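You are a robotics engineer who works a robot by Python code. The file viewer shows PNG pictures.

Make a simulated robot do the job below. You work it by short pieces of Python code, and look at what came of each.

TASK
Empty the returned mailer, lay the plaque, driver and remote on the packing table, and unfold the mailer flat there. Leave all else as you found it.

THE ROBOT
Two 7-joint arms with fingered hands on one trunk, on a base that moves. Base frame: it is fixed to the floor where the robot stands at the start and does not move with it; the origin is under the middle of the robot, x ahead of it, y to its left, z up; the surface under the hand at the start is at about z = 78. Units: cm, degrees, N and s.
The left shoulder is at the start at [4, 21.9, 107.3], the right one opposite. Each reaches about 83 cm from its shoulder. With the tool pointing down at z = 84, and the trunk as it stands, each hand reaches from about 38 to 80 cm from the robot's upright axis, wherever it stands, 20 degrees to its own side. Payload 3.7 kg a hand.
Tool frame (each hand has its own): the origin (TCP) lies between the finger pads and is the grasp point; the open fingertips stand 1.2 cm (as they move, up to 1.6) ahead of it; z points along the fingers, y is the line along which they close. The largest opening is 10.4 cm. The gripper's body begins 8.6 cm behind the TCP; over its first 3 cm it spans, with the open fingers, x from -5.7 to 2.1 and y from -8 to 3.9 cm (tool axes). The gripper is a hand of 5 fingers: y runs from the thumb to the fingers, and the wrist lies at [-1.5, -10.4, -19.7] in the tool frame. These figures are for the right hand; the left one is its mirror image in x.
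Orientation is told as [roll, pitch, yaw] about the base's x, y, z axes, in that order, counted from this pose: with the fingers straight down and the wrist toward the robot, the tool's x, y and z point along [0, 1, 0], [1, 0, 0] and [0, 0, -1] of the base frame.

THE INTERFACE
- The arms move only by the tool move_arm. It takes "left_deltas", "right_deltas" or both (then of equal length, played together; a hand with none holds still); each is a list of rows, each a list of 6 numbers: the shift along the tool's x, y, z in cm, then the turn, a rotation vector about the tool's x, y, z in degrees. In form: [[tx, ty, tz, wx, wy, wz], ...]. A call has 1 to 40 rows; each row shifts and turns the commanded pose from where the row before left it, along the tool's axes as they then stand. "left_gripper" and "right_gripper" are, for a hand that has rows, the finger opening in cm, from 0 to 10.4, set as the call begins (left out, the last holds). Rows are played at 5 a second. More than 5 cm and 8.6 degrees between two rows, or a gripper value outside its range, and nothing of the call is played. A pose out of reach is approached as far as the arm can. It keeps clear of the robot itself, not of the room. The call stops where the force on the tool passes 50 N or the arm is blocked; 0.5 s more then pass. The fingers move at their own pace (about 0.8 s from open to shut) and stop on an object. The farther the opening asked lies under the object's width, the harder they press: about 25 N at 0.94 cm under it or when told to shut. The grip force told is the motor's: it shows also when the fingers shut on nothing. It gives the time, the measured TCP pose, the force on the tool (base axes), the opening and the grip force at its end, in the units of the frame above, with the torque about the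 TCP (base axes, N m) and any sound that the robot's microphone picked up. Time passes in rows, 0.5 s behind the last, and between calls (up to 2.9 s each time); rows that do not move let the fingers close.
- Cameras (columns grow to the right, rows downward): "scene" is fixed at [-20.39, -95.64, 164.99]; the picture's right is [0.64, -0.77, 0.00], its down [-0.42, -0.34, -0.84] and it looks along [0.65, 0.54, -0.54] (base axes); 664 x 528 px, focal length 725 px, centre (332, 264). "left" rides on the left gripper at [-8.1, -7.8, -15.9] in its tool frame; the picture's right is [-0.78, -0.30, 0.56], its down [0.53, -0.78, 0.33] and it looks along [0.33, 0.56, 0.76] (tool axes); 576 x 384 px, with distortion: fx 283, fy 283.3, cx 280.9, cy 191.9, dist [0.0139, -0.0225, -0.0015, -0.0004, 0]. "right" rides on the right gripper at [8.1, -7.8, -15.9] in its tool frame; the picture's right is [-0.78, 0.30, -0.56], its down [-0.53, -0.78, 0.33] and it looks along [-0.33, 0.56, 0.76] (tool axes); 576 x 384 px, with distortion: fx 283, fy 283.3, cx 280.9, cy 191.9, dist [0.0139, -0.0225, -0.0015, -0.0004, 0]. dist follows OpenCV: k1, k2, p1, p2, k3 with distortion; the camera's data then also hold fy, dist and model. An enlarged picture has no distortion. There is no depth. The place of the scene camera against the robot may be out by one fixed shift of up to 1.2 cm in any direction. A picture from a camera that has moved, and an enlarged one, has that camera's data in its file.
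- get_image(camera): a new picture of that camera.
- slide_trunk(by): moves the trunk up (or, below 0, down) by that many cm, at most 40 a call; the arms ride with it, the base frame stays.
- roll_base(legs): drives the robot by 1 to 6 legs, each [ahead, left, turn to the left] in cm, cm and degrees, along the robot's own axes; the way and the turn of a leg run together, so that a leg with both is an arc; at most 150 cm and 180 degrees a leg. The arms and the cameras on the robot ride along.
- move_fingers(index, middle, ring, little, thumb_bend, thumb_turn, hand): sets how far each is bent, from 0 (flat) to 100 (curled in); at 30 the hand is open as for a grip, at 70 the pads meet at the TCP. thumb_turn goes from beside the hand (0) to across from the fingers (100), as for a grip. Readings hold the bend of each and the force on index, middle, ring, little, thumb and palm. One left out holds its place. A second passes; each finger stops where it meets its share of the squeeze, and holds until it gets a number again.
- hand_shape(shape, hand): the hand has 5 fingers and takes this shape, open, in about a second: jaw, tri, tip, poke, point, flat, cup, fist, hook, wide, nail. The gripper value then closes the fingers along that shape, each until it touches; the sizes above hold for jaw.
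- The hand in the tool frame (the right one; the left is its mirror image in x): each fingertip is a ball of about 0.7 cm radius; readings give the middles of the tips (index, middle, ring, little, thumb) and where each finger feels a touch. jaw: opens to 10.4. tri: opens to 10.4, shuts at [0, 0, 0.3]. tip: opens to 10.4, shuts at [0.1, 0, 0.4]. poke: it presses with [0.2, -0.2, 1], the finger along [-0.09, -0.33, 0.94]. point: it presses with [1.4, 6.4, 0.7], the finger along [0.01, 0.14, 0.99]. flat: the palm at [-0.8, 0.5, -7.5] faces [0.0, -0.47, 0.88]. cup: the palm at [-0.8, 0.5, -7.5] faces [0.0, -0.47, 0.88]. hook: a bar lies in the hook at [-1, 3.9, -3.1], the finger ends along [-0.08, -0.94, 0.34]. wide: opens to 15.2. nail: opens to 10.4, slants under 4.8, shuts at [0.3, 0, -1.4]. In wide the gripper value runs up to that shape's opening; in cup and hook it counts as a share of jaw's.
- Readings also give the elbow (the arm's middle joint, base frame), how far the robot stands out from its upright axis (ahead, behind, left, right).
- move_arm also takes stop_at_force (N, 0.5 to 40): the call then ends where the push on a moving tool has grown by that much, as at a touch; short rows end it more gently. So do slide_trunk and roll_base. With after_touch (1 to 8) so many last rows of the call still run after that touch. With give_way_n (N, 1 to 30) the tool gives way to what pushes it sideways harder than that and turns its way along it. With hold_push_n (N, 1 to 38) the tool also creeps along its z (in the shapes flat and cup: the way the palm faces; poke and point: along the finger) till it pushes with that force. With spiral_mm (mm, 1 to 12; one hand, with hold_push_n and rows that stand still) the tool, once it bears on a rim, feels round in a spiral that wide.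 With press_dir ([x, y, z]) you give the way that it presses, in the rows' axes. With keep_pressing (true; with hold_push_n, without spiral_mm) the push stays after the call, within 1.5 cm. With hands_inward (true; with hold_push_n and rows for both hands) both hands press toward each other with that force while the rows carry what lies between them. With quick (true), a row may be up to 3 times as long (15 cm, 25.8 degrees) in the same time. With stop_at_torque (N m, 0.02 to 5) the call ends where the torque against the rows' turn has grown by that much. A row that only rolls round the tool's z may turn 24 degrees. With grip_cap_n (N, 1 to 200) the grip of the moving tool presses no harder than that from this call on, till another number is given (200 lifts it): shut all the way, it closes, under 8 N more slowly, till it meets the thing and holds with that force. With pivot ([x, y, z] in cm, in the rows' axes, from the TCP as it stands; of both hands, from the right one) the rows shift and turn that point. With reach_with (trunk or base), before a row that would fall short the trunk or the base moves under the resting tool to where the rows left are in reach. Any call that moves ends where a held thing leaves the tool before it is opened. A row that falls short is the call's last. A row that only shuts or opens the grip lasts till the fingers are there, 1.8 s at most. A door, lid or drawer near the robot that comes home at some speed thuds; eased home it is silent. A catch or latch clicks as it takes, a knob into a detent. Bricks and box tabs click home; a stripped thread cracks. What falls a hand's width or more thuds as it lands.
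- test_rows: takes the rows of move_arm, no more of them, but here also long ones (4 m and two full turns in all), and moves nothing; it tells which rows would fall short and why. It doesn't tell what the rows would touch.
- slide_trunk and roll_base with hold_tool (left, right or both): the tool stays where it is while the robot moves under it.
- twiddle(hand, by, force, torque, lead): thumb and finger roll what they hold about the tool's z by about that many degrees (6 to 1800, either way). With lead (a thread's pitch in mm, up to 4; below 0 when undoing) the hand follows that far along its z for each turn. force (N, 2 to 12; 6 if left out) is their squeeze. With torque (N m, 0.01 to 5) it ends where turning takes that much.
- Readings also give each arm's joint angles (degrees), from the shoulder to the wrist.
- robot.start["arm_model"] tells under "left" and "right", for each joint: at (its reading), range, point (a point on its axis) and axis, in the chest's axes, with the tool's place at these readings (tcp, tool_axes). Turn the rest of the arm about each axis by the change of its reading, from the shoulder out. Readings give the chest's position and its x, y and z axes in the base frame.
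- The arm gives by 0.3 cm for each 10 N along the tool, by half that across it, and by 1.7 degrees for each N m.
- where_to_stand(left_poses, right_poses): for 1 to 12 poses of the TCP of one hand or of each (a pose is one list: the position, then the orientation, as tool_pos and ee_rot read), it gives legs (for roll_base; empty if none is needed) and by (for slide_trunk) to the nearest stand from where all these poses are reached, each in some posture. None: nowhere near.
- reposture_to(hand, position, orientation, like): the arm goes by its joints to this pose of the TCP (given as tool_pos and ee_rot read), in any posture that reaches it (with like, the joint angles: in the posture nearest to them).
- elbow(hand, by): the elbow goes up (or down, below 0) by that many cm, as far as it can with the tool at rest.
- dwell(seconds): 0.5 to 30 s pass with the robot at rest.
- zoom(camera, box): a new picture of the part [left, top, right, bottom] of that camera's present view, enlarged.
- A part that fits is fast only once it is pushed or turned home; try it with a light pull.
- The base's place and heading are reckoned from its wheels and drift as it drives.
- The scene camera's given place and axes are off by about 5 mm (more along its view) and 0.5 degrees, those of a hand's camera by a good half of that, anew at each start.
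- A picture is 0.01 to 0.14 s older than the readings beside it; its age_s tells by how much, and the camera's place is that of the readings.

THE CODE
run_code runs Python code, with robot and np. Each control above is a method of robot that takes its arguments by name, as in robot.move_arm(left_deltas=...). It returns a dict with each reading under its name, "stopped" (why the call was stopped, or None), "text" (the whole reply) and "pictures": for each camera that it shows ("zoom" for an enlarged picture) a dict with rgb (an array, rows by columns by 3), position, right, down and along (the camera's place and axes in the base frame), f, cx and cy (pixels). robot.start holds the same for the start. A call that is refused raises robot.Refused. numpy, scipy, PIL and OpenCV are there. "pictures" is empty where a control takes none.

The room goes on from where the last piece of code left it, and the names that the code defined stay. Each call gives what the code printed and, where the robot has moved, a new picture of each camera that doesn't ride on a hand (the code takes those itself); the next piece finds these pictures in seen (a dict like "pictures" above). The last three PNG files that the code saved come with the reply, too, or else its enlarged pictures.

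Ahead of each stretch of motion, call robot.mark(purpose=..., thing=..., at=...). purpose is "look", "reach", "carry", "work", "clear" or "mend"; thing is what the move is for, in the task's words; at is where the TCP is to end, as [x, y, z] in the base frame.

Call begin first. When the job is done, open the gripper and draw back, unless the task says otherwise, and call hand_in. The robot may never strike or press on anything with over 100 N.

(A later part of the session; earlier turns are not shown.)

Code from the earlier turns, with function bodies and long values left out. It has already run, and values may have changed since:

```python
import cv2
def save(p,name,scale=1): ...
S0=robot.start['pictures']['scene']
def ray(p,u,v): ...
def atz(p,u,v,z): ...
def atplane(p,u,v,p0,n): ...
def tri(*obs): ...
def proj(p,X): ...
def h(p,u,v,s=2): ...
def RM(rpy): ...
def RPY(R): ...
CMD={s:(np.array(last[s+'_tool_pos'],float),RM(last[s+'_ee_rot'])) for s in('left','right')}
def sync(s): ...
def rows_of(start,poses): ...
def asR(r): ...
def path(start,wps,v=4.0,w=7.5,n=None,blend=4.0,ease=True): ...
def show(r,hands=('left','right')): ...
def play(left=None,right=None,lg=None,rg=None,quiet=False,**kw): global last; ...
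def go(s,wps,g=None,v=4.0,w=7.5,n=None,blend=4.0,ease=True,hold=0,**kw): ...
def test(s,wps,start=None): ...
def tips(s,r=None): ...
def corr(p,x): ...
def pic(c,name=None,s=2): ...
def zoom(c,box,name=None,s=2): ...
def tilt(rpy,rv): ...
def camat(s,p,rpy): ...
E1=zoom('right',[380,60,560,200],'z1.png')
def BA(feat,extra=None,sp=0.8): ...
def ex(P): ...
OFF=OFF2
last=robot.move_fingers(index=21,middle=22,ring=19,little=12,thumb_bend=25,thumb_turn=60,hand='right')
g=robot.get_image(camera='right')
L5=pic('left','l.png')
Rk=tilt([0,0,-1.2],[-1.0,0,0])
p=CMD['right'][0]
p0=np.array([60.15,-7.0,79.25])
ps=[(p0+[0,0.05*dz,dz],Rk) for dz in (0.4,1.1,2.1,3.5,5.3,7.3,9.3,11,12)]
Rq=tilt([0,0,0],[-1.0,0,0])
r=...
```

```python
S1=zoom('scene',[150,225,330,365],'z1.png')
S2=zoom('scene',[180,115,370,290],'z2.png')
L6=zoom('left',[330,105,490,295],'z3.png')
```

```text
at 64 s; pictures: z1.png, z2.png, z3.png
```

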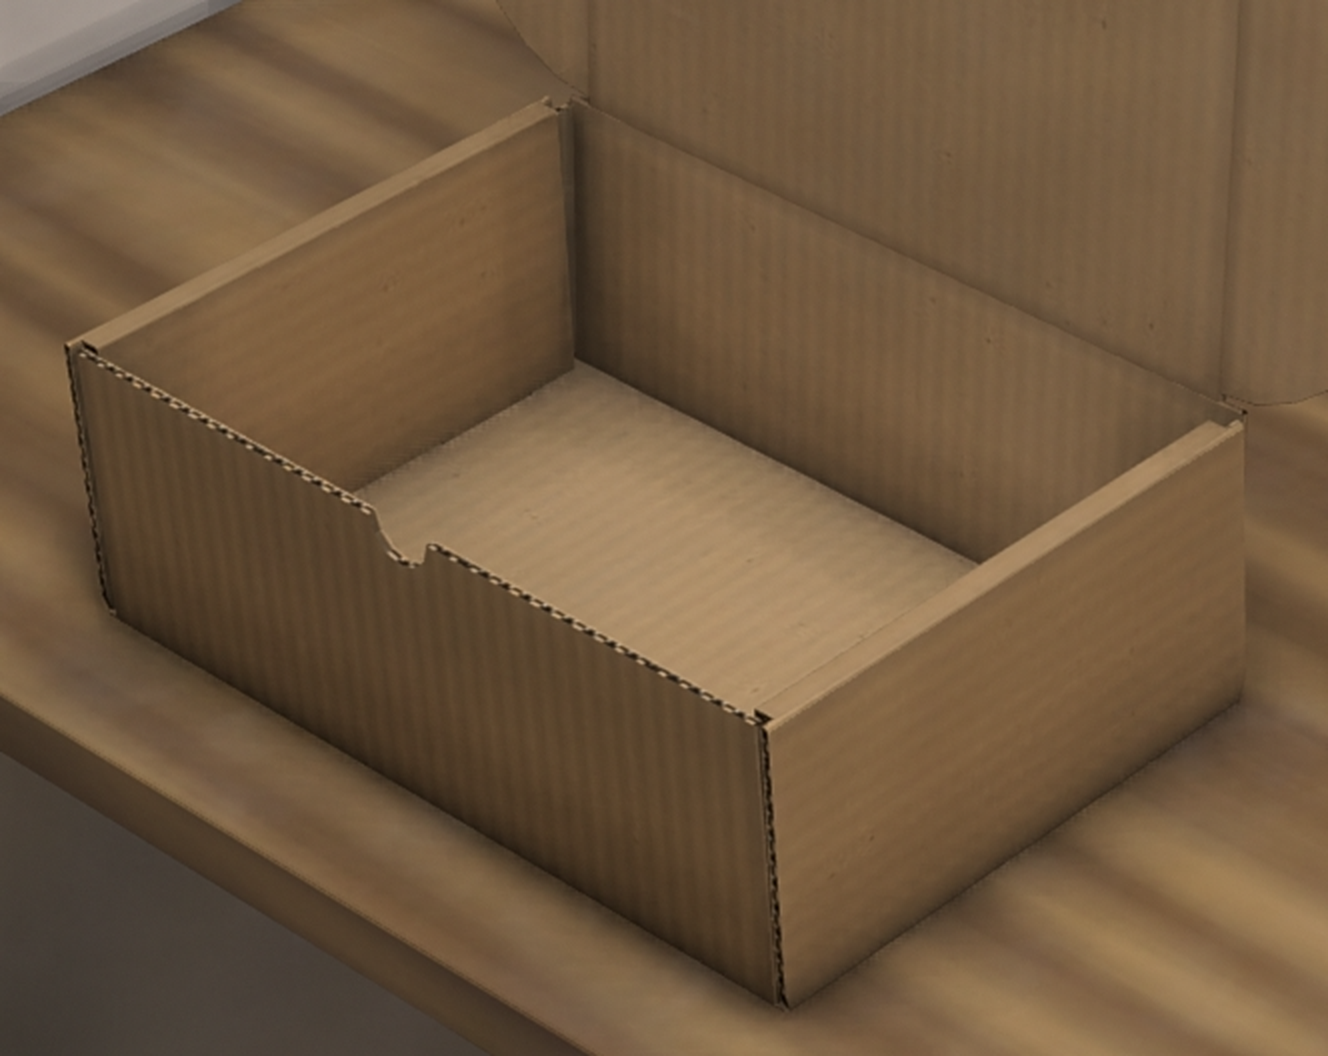

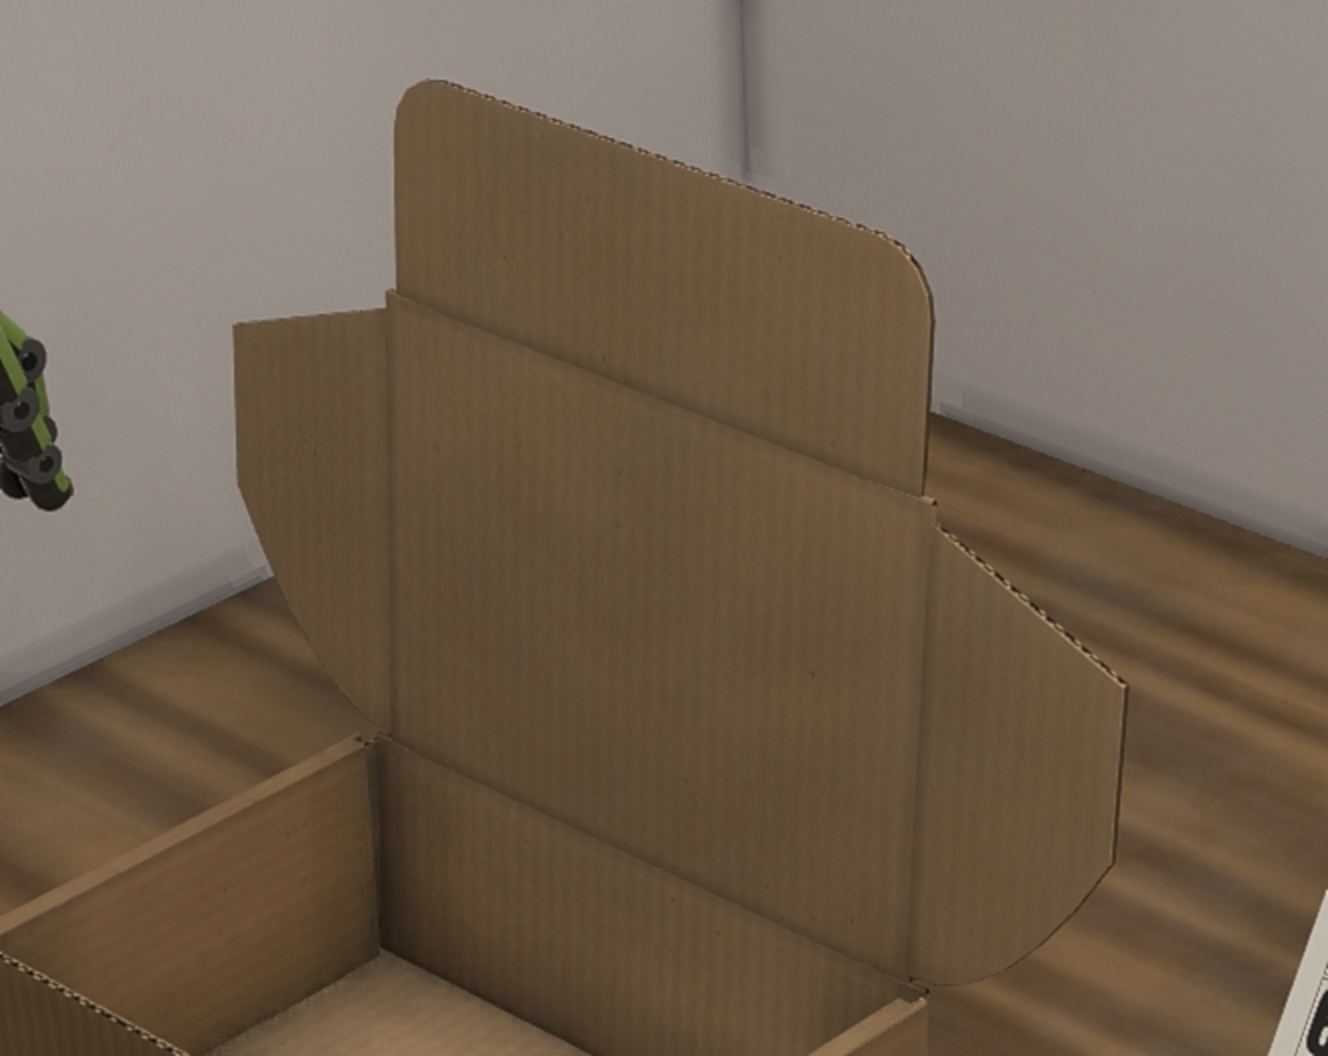

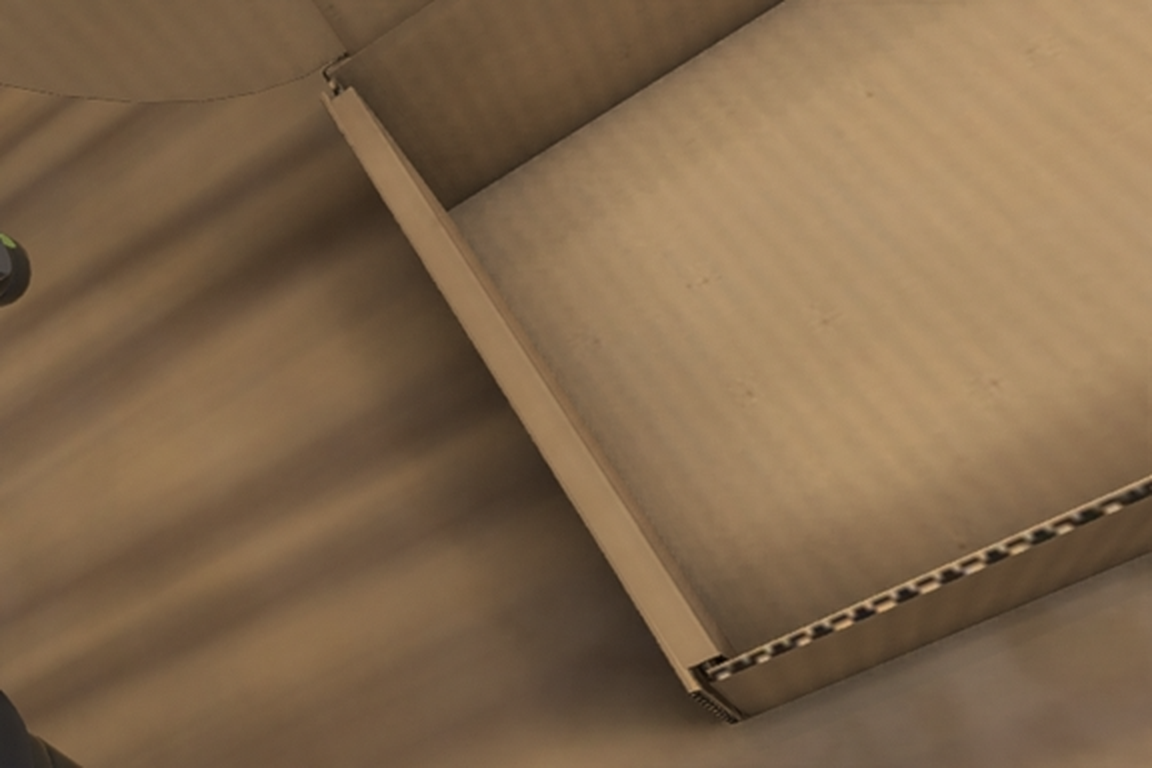

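```python
zt=78.08
print('bot FL',atz(*h(S1,112,616),zt),atz(*h(L6,735,723),zt),'bot FR',atz(*h(S1,786,1010),zt),'bot BR',atz(*h(S1,1241,700),zt))
print('floor BL',atz(*h(S1,574,358),zt+.3))
print('top FL',tri(h(S1,66,346),h(L6,691,694)),'top BL outer',tri(h(S1,545,97),h(L6,321,95)),'backwall top L',tri(h(S1,572,100),h(L6,326,68)))
print('dustL',tri(h(S2,233,324),h(L5,440,165)))
for a in (3,4,5):
    n=[np.cos(np.radians(a)),0,-np.sin(np.radians(a))];p0=[69.45,0,78.3]
    print(a)
    for nm,u,v in[('hingeL',385,733),('hingeR',912,980),('lidTL',388,291),('lidTR',933,500),('dustL1',233,324),('dustL2',238,484),('dustR1',1126,687),('dustR2',1113,862),('tuckL',440,81),('tuckR',885,235)]:
        X=atplane(*h(S2,u,v),p0,n);print('  ',nm,X,round(np.hypot(X[0]-69.45,X[2]-78.3),2))
E1c=corr(corr(E1,-np.array([0.19,-0.02,0.17,-0.13,0.15,-0.095])),OFF[1])
print('blue',[atz(*h(E1c,u,v),zt) for u,v in[(631,351),(650,480),(728,562)]],'box BR then',atz(*h(E1c,231,407),zt),atz(*h(E1c,792,310),zt))
Sb=corr(S0,OFF[2])
print('blue top far-right corner',tri(h(E1c,754,549),(Sb,343.0,227.5)))
```

```text
bot FL [51.96  8.92 78.08] [52.02  9.37 78.08] bot FR [ 51.7  -17.77  78.08] bot BR [ 69.08 -18.11  78.08]
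floor BL [69.17  8.32 78.38]
top FL (array([52.02,  9.39, 86.83]), [0.07, 0.07]) top BL outer (array([69.72,  9.16, 86.9 ]), [0.02, 0.02]) backwall top L (array([70.41,  8.66, 86.76]), [0.11, 0.11])
dustL (array([ 71.33,  15.52, 100.64]), [0.11, 0.11])
3
   hingeL [69.92  7.82 87.32] 9.03
   hingeR [ 69.91 -16.98  87.09] 8.8
   lidTL [ 70.82   6.73 104.47] 26.21
   lidTR [ 70.82 -17.33 104.38] 26.12
   dustL1 [ 70.64  14.73 101.  ] 22.73
   dustL2 [70.31 14.98 94.8 ] 16.52
   dustR1 [ 70.62 -25.09 100.66] 22.39
   dustR2 [ 70.3  -24.93  94.55] 16.28
   tuckL [ 71.24   3.87 112.53] 34.28
   tuckR [ 71.24 -15.18 112.42] 34.17
4
   hingeL [70.07  7.99 87.19] 8.91
   hingeR [ 70.06 -16.85  86.97] 8.69
   lidTL [ 71.26   7.23 104.18] 25.94
   lidTR [ 71.25 -16.95 104.09] 25.86
   dustL1 [ 71.02  15.19 100.73] 22.48
   dustL2 [70.59 15.31 94.58] 16.32
   dustR1 [ 71.  -24.8 100.4] 22.15
   dustR2 [ 70.57 -24.72  94.34] 16.08
   tuckL [ 71.82   4.5  112.2 ] 33.98
   tuckR [ 71.81 -14.68 112.09] 33.87
5
   hingeL [70.22  8.16 87.07] 8.8
   hingeR [ 70.2  -16.73  86.84] 8.58
   lidTL [ 71.69   7.71 103.89] 25.69
   lidTR [ 71.68 -16.59 103.81] 25.6
   dustL1 [ 71.39  15.64 100.47] 22.25
   dustL2 [70.86 15.64 94.38] 16.14
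   dustR1 [ 71.36 -24.51 100.14] 21.92
   dustR2 [ 70.84 -24.52  94.14] 15.9
   tuckL [ 72.39   5.11 111.87] 33.7
   tuckR [ 72.38 -14.18 111.76] 33.59
blue [array([96.21, 10.78, 78.08]), array([95.77,  2.27, 78.08]), array([102.05,   2.54,  78.08])] box BR then [ 69.34 -16.92  78.08] [119.56  36.48  78.08]
blue top far-right corner (array([98.57, -0.74, 80.14]), [0.09, 0.09])
at 64 s; pictures: none, as the robot has not moved
```

```python
from matplotlib.path import Path as MP
half=[(-17.5,0),(-17.5,18),(-16,21.1),(-9.0,21.1),(-8.8,31.55),(8.8,31.55),(9.0,21.1),(16,21.1),(17.5,13),(20,16.5),(24.9,20.1),(31,20.1),(33.6,12.2),(34.5,11.8),(41,11.8),(42.5,10),(42.5,0)]
outl=np.array(half+[(u,-v) for u,v in half[::-1]])
gu,gv=np.meshgrid(np.arange(-18,43,0.75),np.arange(-32,32,0.75));g=np.c_[gu.ravel(),gv.ravel()];g=g[MP(outl).contains_points(g)]
def score(cx,cy,th):
    c,s=np.cos(np.radians(th)),np.sin(np.radians(th));x=cx+c*g[:,0]-s*g[:,1];y=cy+s*g[:,0]+c*g[:,1]
    a=0.5625
    pack=((x>94)&(x<101.5)&(y>0)&(y<10)).sum()*a
    sign=((y<-28.5)&(x>67.5)&(x<88)).sum()*a
    hard=((y>34.3)|(x>116)|((x>103)&(y<-22))|((y<-39)&(x<66))).sum()*a
    over=(x<47.9).sum()*a
    return pack,sign,hard,over,47.9-x.min()
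res=[]
for th in range(-180,180,3):
    for cx in np.arange(54,100,1.0):
        for cy in np.arange(-14,20,1.0):
            p,s_,hd,o,m=score(cx,cy,th)
            if s_==0 and hd==0: res.append((p,o,m,cx,cy,th))
res=np.array(res)
ok=res[res[:,0]==0];print(len(res),len(ok));print(ok[np.argsort(ok[:,1])][:12])
ok=res[res[:,1]==0];print(ok[np.argsort(ok[:,0])][:12])
ok=res[np.abs(res[:,5])<20];print(ok[np.argsort(ok[:,0]*3+ok[:,1])][:12])
```

```text
Traceback (most recent call last):
  File "code44", line 2, in <module>
    from matplotlib.path import Path as MP
ModuleNotFoundError: No module named 'matplotlib'
at 64 s; pictures: none, as the robot has not moved
```

```python
half=[(-17.5,0),(-17.5,18),(-16,21.1),(-9.0,21.1),(-8.8,31.55),(8.8,31.55),(9.0,21.1),(16,21.1),(17.5,13),(20,16.5),(24.9,20.1),(31,20.1),(33.6,12.2),(34.5,11.8),(41,11.8),(42.5,10),(42.5,0)]
outl=np.array(half+[(u,-v) for u,v in half[::-1]],np.float32)
gu,gv=np.meshgrid(np.arange(-17.25,43,0.75),np.arange(-31.5,32,0.75));g=np.c_[gu.ravel(),gv.ravel()]
g=g[[cv2.pointPolygonTest(outl,(float(a),float(b)),False)>=0 for a,b in g]]
def score(cx,cy,th):
    c,s=np.cos(np.radians(th)),np.sin(np.radians(th));x=cx+c*g[:,0]-s*g[:,1];y=cy+s*g[:,0]+c*g[:,1]
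    a=0.5625
    pack=((x>94)&(x<101.5)&(y>0)&(y<10)).sum()*a
    sign=((y<-28.5)&(x>67.5)&(x<88)).sum()*a
    hard=((y>34.3)|(x>116)|((x>103)&(y<-22))|((y<-39)&(x<66))).sum()*a
    over=(x<47.9).sum()*a
    return pack,sign,hard,over,47.9-x.min()
res=[]
for th in range(-180,180,3):
    for cx in np.arange(54,100,1.0):
        for cy in np.arange(-14,20,1.0):
            p,s_,hd,o,m=score(cx,cy,th)
            if s_==0 and hd==0: res.append((p,o,m,cx,cy,th))
res=np.array(res)
ok=res[res[:,0]==0];print(len(res),len(ok));print(ok[np.argsort(ok[:,1])][:12])
ok=res[res[:,1]==0];print(ok[np.argsort(ok[:,0])][:12])
ok=res[np.abs(res[:,5])<30];print(ok[np.argsort(ok[:,0]*3+ok[:,1])][:12])
```

```text
5763 4113
[[  0.   116.44   6.4   73.   -11.    90.  ]
 [  0.   116.44   6.4   73.   -10.    90.  ]
 [  0.   116.44   6.4   73.    -9.    90.  ]
 [  0.   116.44   6.79  73.   -10.    93.  ]
 [  0.   129.38   7.4   72.   -11.    90.  ]
 [  0.   129.38   7.4   72.   -10.    90.  ]
 [  0.   129.38   7.4   72.    -9.    90.  ]
 [  0.   133.88   7.79  72.    -9.    87.  ]
 [  0.   133.88   7.79  72.   -10.    87.  ]
 [  0.   133.88   7.79  72.   -10.    93.  ]
 [  0.   149.06   9.09  71.    -9.    84.  ]
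 [  0.   150.75   8.79  71.   -10.    93.  ]]
[[ 49.5    0.    -0.6   80.   -11.    90.  ]
 [ 50.06   0.    -0.21  80.   -10.    93.  ]
 [ 51.19   0.    -0.21  80.   -10.    87.  ]
 [ 51.19   0.    -0.6   80.   -10.    90.  ]
 [ 52.31   0.    -2.6   82.   -11.    90.  ]
 [ 52.31   0.    -2.6   82.   -10.    90.  ]
 [ 52.88   0.    -1.6   81.   -11.    90.  ]
 [ 54.     0.    -1.6   81.   -10.    90.  ]
 [ 54.     0.    -0.21  80.    -9.    87.  ]
 [ 54.56   0.    -2.6   82.    -9.    90.  ]
 [ 55.12   0.    -0.6   80.    -9.    90.  ]
 [ 55.69   0.    -1.21  81.   -10.    87.  ]]
[[ 43.31  99.56   4.75  63.    -4.    -9.  ]
 [ 52.31  73.12   4.52  64.    -3.   -12.  ]
 [ 43.31 102.94   5.52  63.    -3.   -12.  ]
 [ 55.69  73.12   4.52  64.    -2.   -12.  ]
 [ 34.31 139.5    5.75  62.    -4.    -9.  ]
 [ 34.31 140.06   6.52  62.    -3.   -12.  ]
 [ 65.25  48.38   3.52  65.    -1.   -12.  ]
 [ 48.38  99.56   4.75  63.    -3.    -9.  ]
 [ 47.25 102.94   5.52  63.    -2.   -12.  ]
 [ 58.5   73.12   4.52  64.    -1.   -12.  ]
 [ 56.81  80.44   5.22  64.    -1.   -15.  ]
 [ 67.5   48.38   3.52  65.     0.   -12.  ]]
at 64 s; pictures: none, as the robot has not moved
```

```python
R6=pic('right','r.png')
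zoom('scene',[440,280,664,528],'z1.png',1.5)
Sb=pic('scene')
print(atz(Sb,663,527,zt),atz(Sb,663,315,zt),atz(Sb,490,527,zt))
```

```text
[ 62.23 -88.99  78.08] [114.56 -71.6   78.08] [ 46.44 -69.82  78.08]
at 64 s; pictures: r.png, z1.png
```

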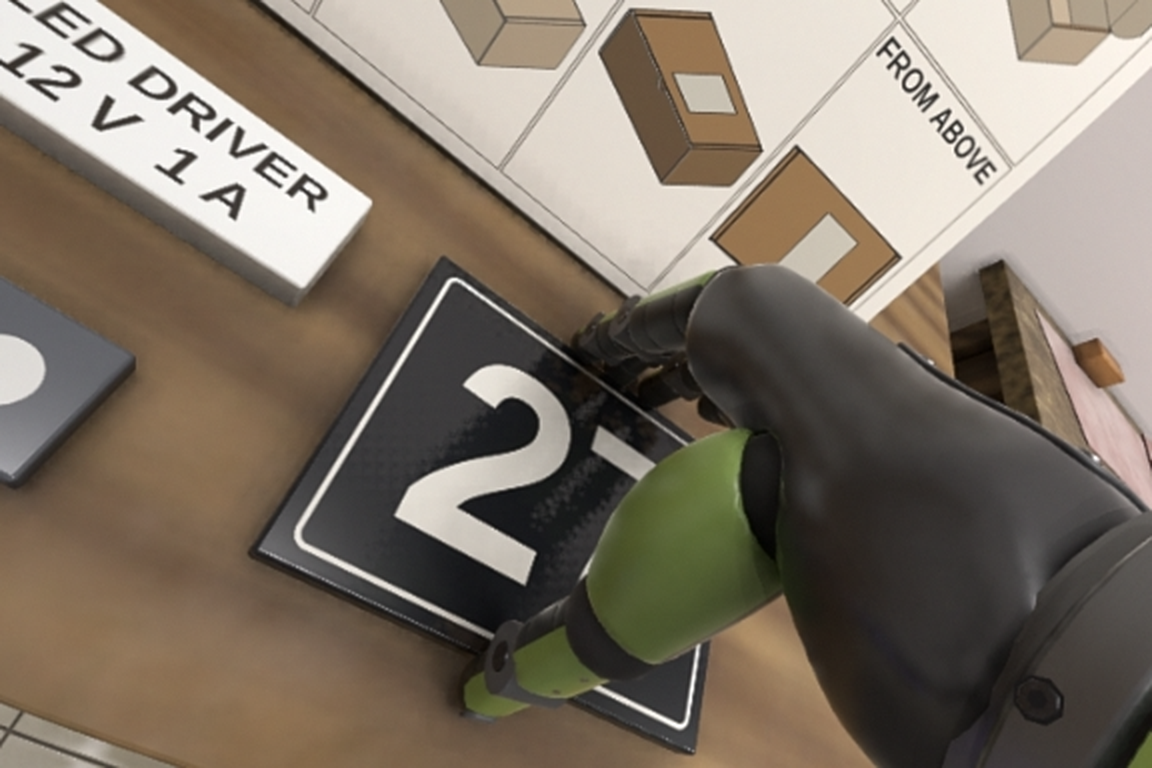

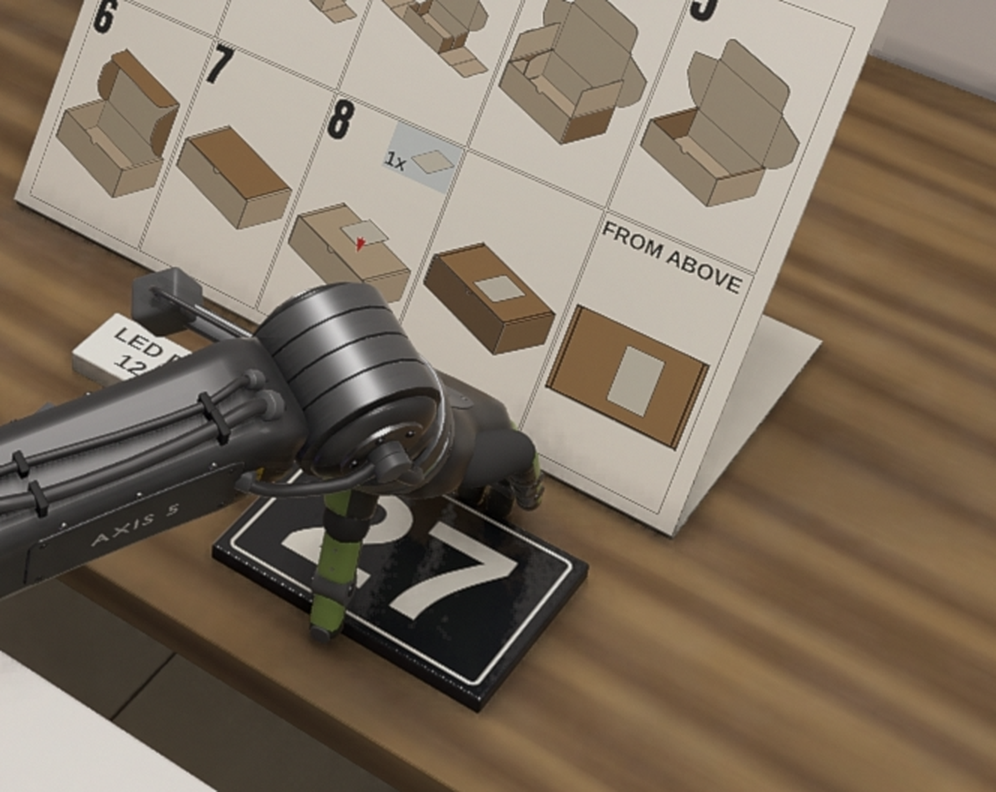

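```python
print(atz(*h(R6,938,265),zt),atz(*h(R6,952,360),zt))
robot.mark(purpose='clear',thing='plaque',at=[57,-60,86])
p,Q=CMD['right']
play(right=[(p,Q),(p+[0,0,0.2],Q),(p+[0,0,1.5],Q),(p+[-0.2,0.4,4],Q)],rg=12.3,quiet=True)
robot.mark(purpose='reach',thing='mailer',at=[52.2,-10.5,84.6])
Rf=RM([0,0,-0.6]);Rl=RM([0,0,-85])
pr=path(CMD['right'],[([55,-50,90],Rf),([51.5,-20,92.5],Rf),([52.0,-10.5,92],Rf),([52.2,-10.5,89],Rf)],v=4,blend=3)
pl=path(CMD['left'],[([58.5,3,95],[0,0,-55]),([60.0,-0.3,92.5],Rl)],n=len(pr),blend=3)
print(len(pr))
t=robot.test_rows(left_deltas=rows_of(CMD['left'],pl),right_deltas=rows_of(CMD['right'],pr));print(t['text'][:400])
```

```text
[ 98.76 -92.62  78.08] [ 86.8  -92.77  78.08]
16
every row is in reach
left fingertips at the last pose, as now bent (base frame): [[59.7, -6.1, 92.3], [61.4, -6.0, 92.2], [63.1, -6.0, 92.6], [64.6, -5.5, 94.5], [59.3, 5.6, 92.4]]
right fingertips at the last pose, as now bent (base frame): [[58.7, -10.0, 89.3], [58.8, -11.7, 89.2], [58.8, -13.4, 89.5], [58.2, -14.9, 91.3], [45.0, -10.5, 89.4]]
at 66 s; pictures: scene
```

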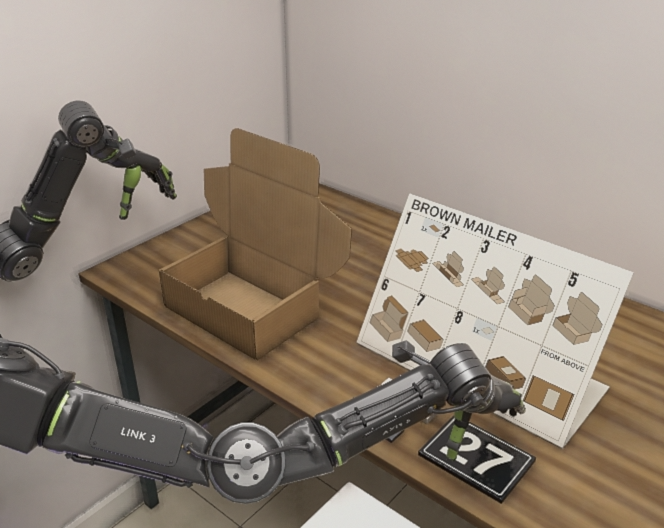

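```python
pr=path(CMD['right'],[([55,-50,90],Rf),([51.5,-20,92.5],Rf),([52.0,-9.8,92],Rf),([52.1,-9.8,89],Rf)],v=3.8,blend=3)
pl=path(CMD['left'],[([59,3,95.5],[0,0,-55]),([61.0,0.2,93],Rl)],n=len(pr),blend=3)
r=play(left=pl,right=pr,lg=9.0,rg=3.6)
R7=pic('right','r.png');L7=pic('left','l.png')
```

```text
t 71.1 stopped None
left pos [60.8, 0.26, 93.3] rot [0.0, -0.3, -84.8] F [-0.4, -0.1, 0.9] T [-0.02, -0.03, 0.0] open 8.95 grip 0.1
   bend [36.0, 36.0, 35.0, 39.0, 36.0, 98.0] ff [0.0, 0.0, 0.0, 0.1, 0.1, 0.1] elbow [35.35, 21.16, 102.94] q [80.1, 0.7, -36.1, 41.4, 71.0, -92.3, -53.2]
right pos [51.74, -9.84, 89.13] rot [0.3, -0.1, -0.3] F [-0.2, -0.7, 0.5] T [0.01, -0.01, -0.01] open 3.65 grip 0.1
   bend [56.0, 56.0, 56.0, 56.0, 55.0, 100.0] ff [0.0, 0.0, 0.0, 0.0, 0.1, 0.0] elbow [29.95, -33.81, 93.64] q [61.1, 25.4, -49.6, 109.5, 35.4, -104.0, 55.2]
   TEXT ["left joints allow a turn about the tool's z of: [10.0, -150.0]", "right joints allow a turn about the tool's z of: [130.0, -200.0]"]
   out [67.3, 39.5, 28.5, 41.6] chest [0.31, -0.09, 106.74]
at 71 s; pictures: scene, r.png, l.png
```

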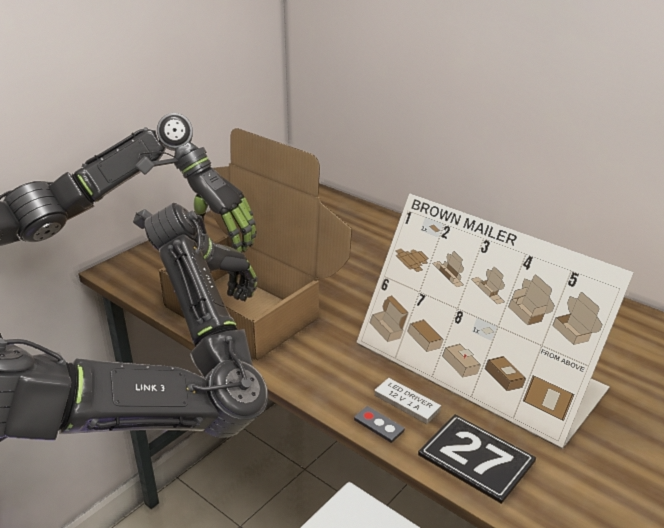

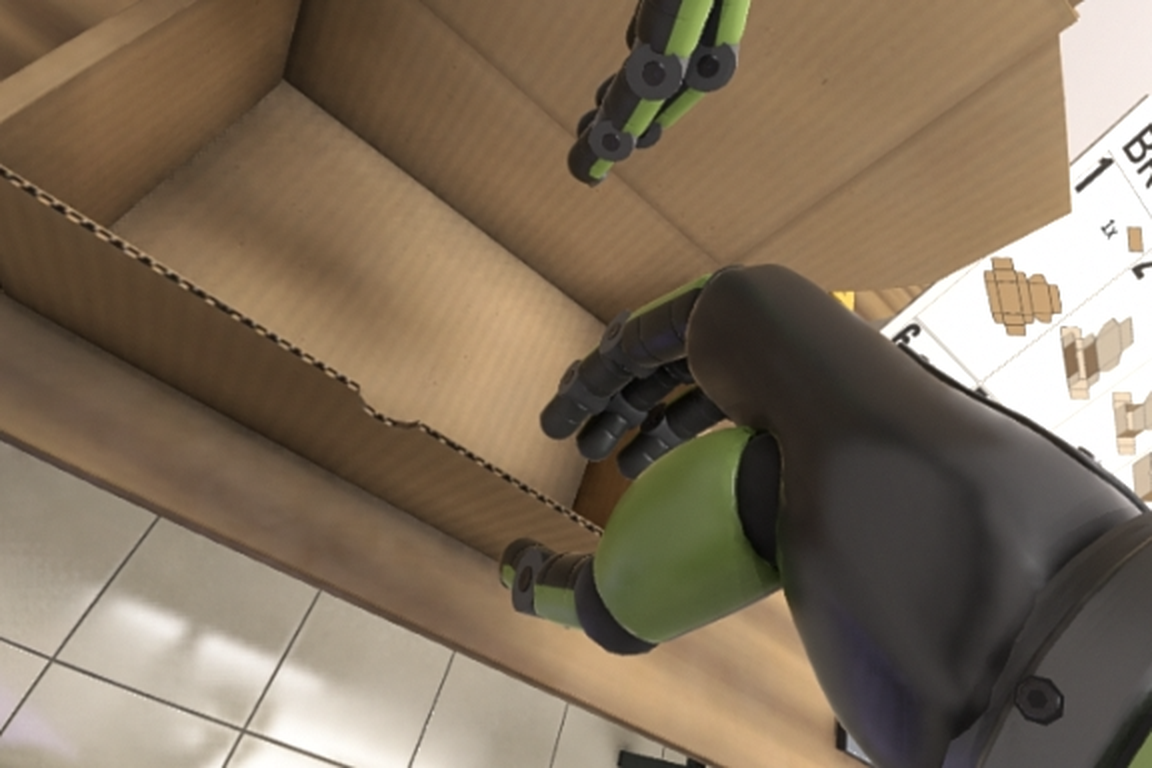

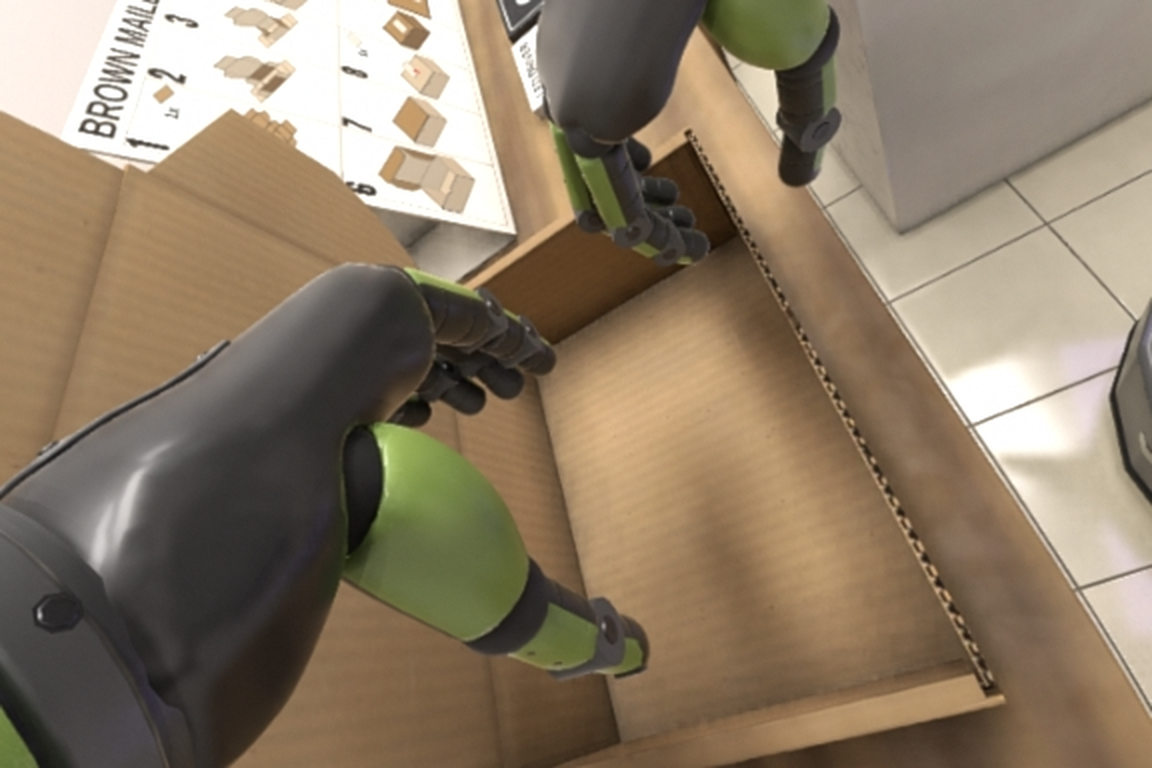

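```python
print('cabinet corner',atz(*h(L7,902,232),0),atz(*h(L7,1150,100),0))
print('yellow',atz(*h(R7,845,308),78.1),atz(*h(R7,845,298),80))
Y1=zoom('right',[395,125,465,175],'z1.png')
print('front wall top',atz(*h(R7,5,170),86.85),atz(*h(R7,598,530),86.85),tri(h(L7,690,132),h(S1,765,722)))
Y2=zoom('left',[170,80,290,160],'z2.png')
```

```text
cabinet corner [ 28.13 -58.     0.  ] [-12.93 -57.     0.  ]
yellow [ 92.58 -41.25  78.1 ] [ 90.48 -38.37  80.  ]
front wall top [52.49  7.82 86.85] [ 52.21 -13.05  86.85] (array([ 51.99, -17.44,  86.83]), [0.0, 0.0])
at 71 s; pictures: z1.png, z2.png
```

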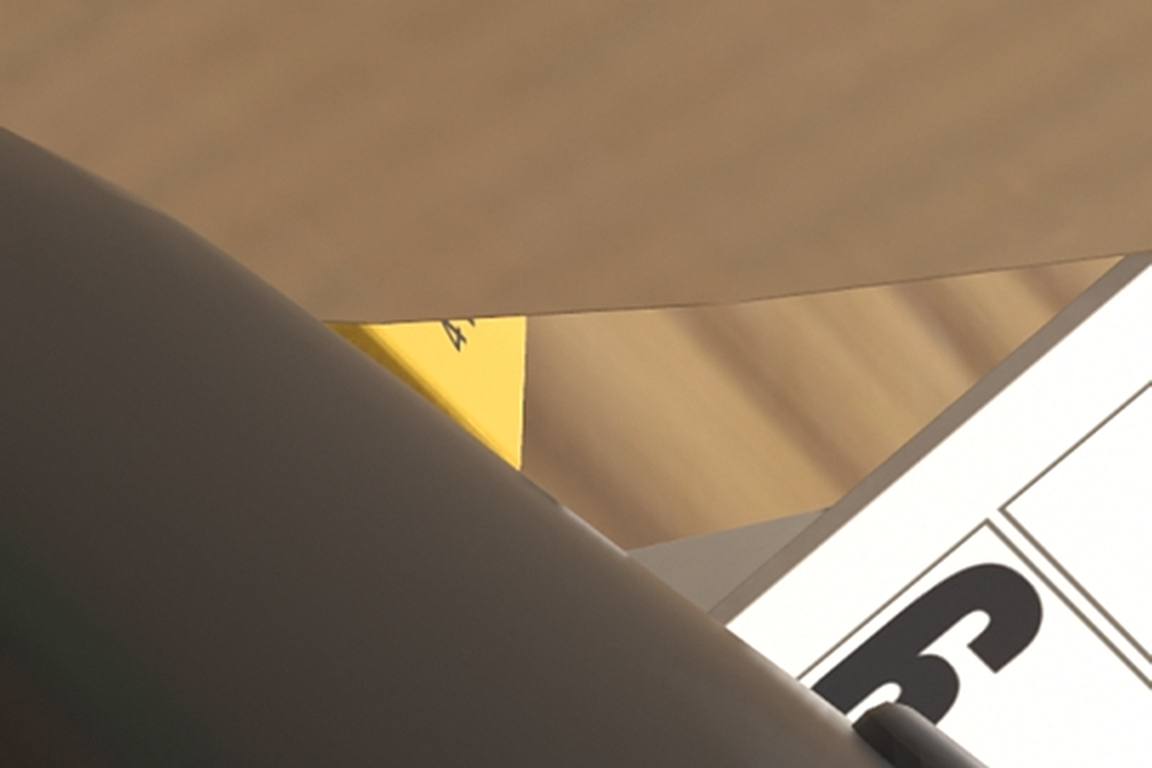

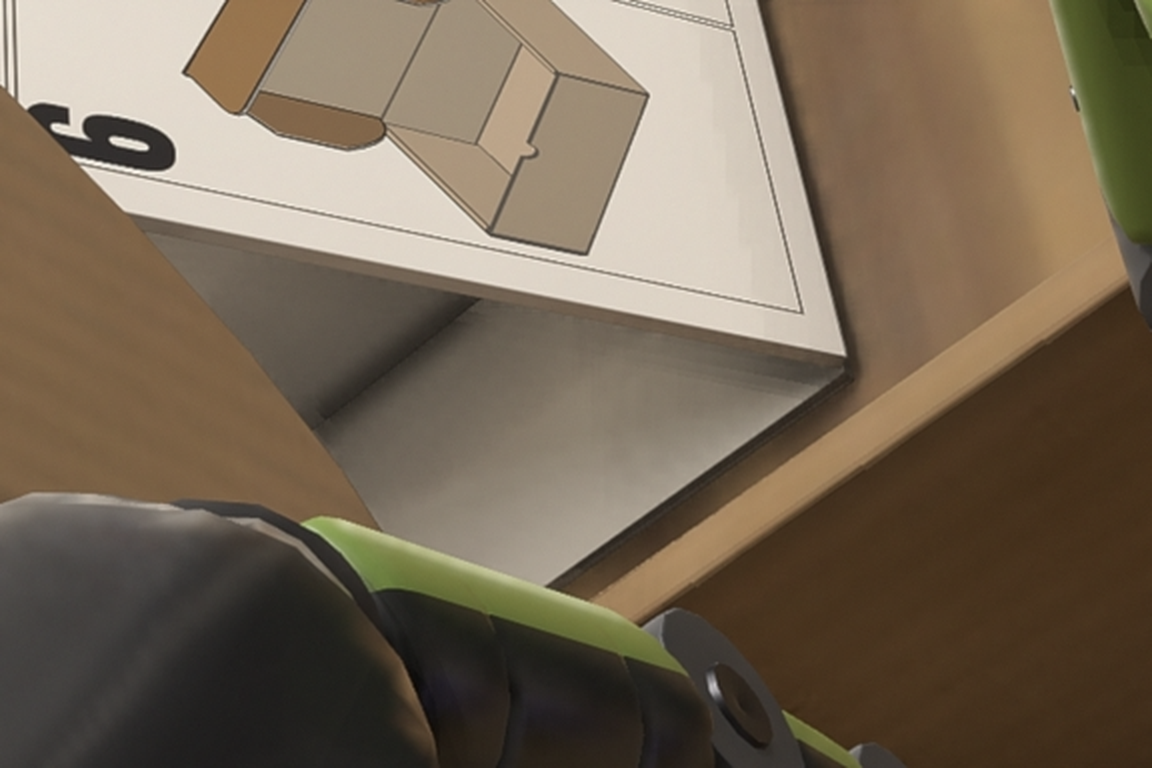

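```python
robot.mark(purpose='reach',thing='mailer',at=[52.3,-9.8,85.2])
p0=np.array([52.35,-9.8,85.2])
go('right',[(p0,Rf)],v=1.6,blend=1,quiet=True)
r=play(right=[(p0,Rf)]*3,rg=0,grip_cap_n=14)
robot.mark(purpose='carry',thing='mailer',at=[50.1,-9.8,85.2])
r=go('right',[(p0+[-2.3,0,0],Rf)],v=0.7,blend=0.7)
R7=pic('right','r.png');L7=pic('left','l.png')
```

```text
t 74.6 stopped None
right pos [52.27, -9.88, 85.2] rot [0.3, -0.1, -0.2] F [-0.1, -0.1, -0.5] T [-0.03, -0.01, 0.08] open 0.0 grip 13.9
   bend [70.0, 71.0, 71.0, 72.0, 68.0, 100.0] ff [7.6, 2.5, 0.6, 1.7, 12.4, 0.1] elbow [29.12, -34.74, 92.49] q [57.5, 26.8, -52.5, 108.6, 32.6, -98.5, 55.8]
   TEXT ['right_touch: [[0.58, -0.05, 0.41], [-1.13, -0.26, 0.3], [-2.73, -0.19, 0.03], [-4.33, -0.28, -1.13], [-0.03, -0.36, 0.35]]', "right joints allow a turn about the tool's z of: [110.0, -180.0]"]
   out [67.3, 39.4, 28.6, 42.2] chest [0.38, -0.08, 106.99]
t 76.0 stopped None
right pos [50.02, -9.73, 85.18] rot [0.3, -0.2, -0.4] F [0.8, -0.7, 0.0] T [0.04, 0.0, -0.07] open 0.0 grip 14.3
   bend [70.0, 71.0, 71.0, 72.0, 68.0, 100.0] ff [9.2, 2.3, 0.1, 0.2, 11.8, 0.0] elbow [28.61, -35.4, 91.85] q [55.9, 27.7, -52.4, 113.8, 32.1, -101.4, 58.3]
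   TEXT ['right_touch: [[0.71, -0.04, 0.43], [-1.13, -0.16, 0.22], -, [-4.16, -0.36, -1.23], [0.03, -0.44, 0.06]]', "right joints allow a turn about the tool's z of: [130.0, -180.0]"]
   out [67.3, 39.4, 28.6, 42.7] chest [0.37, -0.09, 106.99]
at 76 s; pictures: scene, r.png, l.png
```

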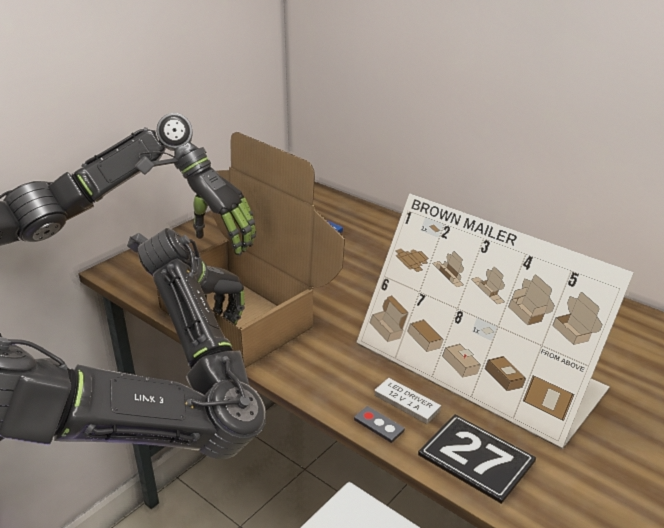

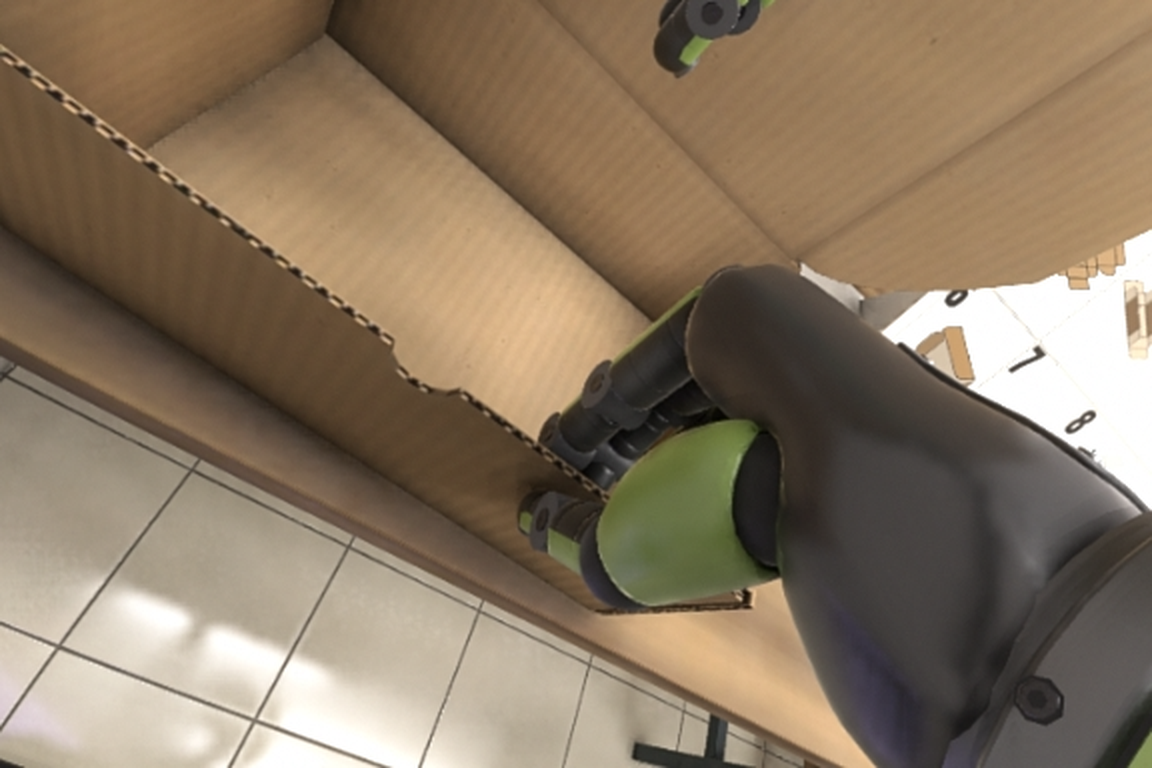

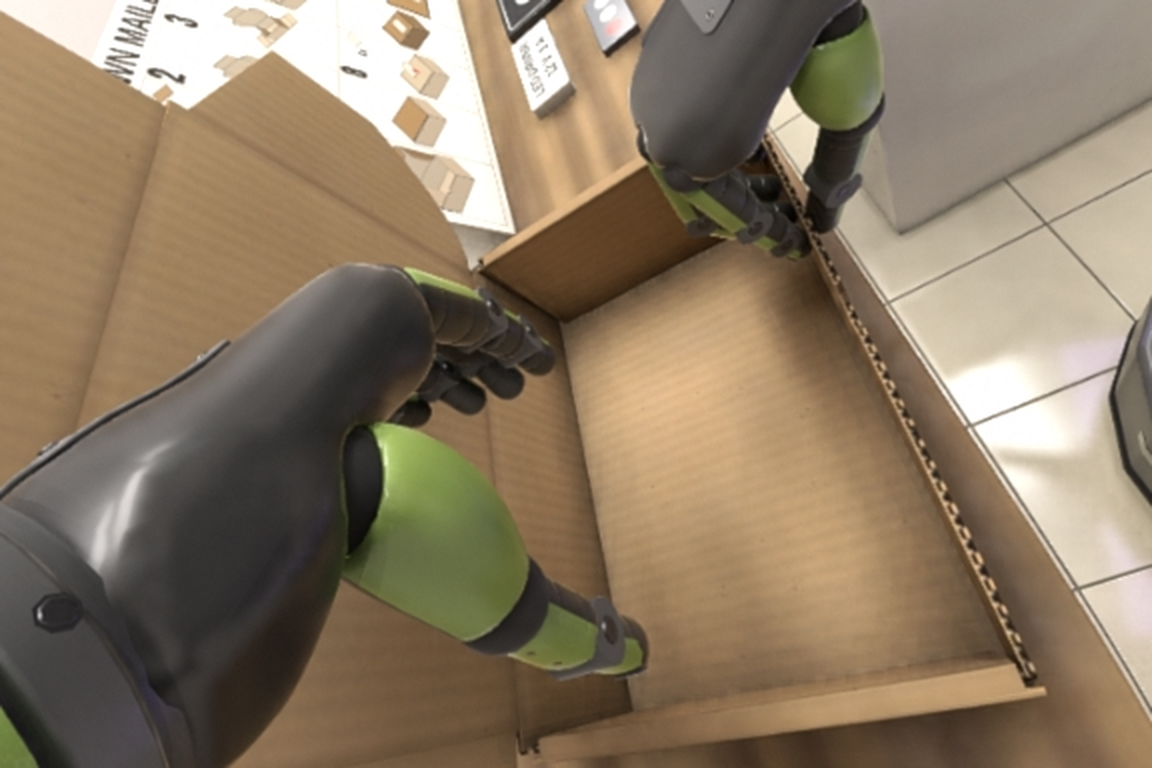

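```python
print('floor BL',tri(h(R7,326,33),h(L7,633,712)),atz(*h(R7,326,33),78.37))
print('floor BR',atz(*h(L7,561,323),78.37),'back line',atz(*h(R7,648,318),78.37))
print('top FL outer',atz(*h(L7,1046,694),86.85),'top BL outer',atz(*h(L7,518,757),86.85),'top BR',atz(*h(L7,478,262),86.85),'FR',atz(*h(R7,753,608),86.85))
print('bot FR',atz(*h(R7,598,613),78.08),'front bottom',atz(*h(R7,5,225),78.08))
print('front top',atz(*h(R7,3,50),86.85),atz(*h(R7,603,495),86.85))
print('sign',atz(*h(L7,515,236),78.3))
```

```text
floor BL (array([68.48,  7.19, 78.24]), [0.12, 0.12]) [68.23  7.21 78.37]
floor BR [ 66.15 -18.18  78.37] back line [ 66.45 -15.45  78.37]
top FL outer [51.2   9.63 86.85] top BL outer [69.76  7.66 86.85] top BR [ 66.67 -19.04  86.85] FR [ 49.02 -17.52  86.85]
bot FR [ 49.06 -17.44  78.08] front bottom [51.27  9.15 78.08]
front top [51.23  7.76 86.85] [ 49.71 -10.38  86.85]
sign [ 68.05 -29.18  78.3 ]
at 76 s; pictures: none, as the robot has not moved
```

```python
Rl=tilt([0,0,-89],[-0.7,0,0])
robot.mark(purpose='reach',thing='mailer',at=[60.3,-1.0,79.4])
go('left',[([60.3,-1.0,90],Rl),([60.3,-1.0,80.3],Rl)],v=3,blend=2,quiet=True); print(last['stopped'],last['left_force'],last['left_elbow'],last['stands out'])
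r=play(left=[CMD['left']]*6,hold_push_n=20,keep_pressing=True)
print(tips('left'))
R7=pic('right','r.png');L7=pic('left','l.png')
```

```text
None [-0.1, -0.6, 0.4] [33.87, 20.5, 96.74] [66.4, 39.4, 28.2, 42.7]
t 80.1 stopped None
left pos [60.18, -1.18, 79.22] rot [0.5, -1.1, -88.9] F [-2.2, 2.0, 20.5] T [0.0, -0.05, 0.03] open 8.95 grip 0.0
   bend [36.0, 37.0, 35.0, 39.0, 34.0, 98.0] ff [0.0, 10.4, 0.0, 0.1, 9.5, 0.0] elbow [33.51, 20.24, 96.46] q [67.5, -1.2, -37.3, 37.3, 68.5, -81.9, -66.2]
   TEXT ['left_touch: [-, [0.77, 5.13, 1.12], -, -, [-0.28, -5.88, 0.85]]', 'right_touch: [[0.47, 0.01, 0.41], [-1.05, -0.12, 0.3], [-2.72, -0.3, -0.11], [-4.27, -0.39, -1.16], [-0.17, -0.39, 0.22]]', "left joints allow a turn about the tool's z of: [10.0, -120.0]"]
   out [66.3, 39.6, 28.2, 42.7] chest [0.02, 0.11, 106.99]
[[59.65 -6.43 78.95]
 [61.35 -6.12 79.04]
 [62.97 -6.38 79.34]
 [64.38 -6.05 80.97]
 [60.08  4.22 78.76]]
at 80 s; pictures: scene, r.png, l.png
```

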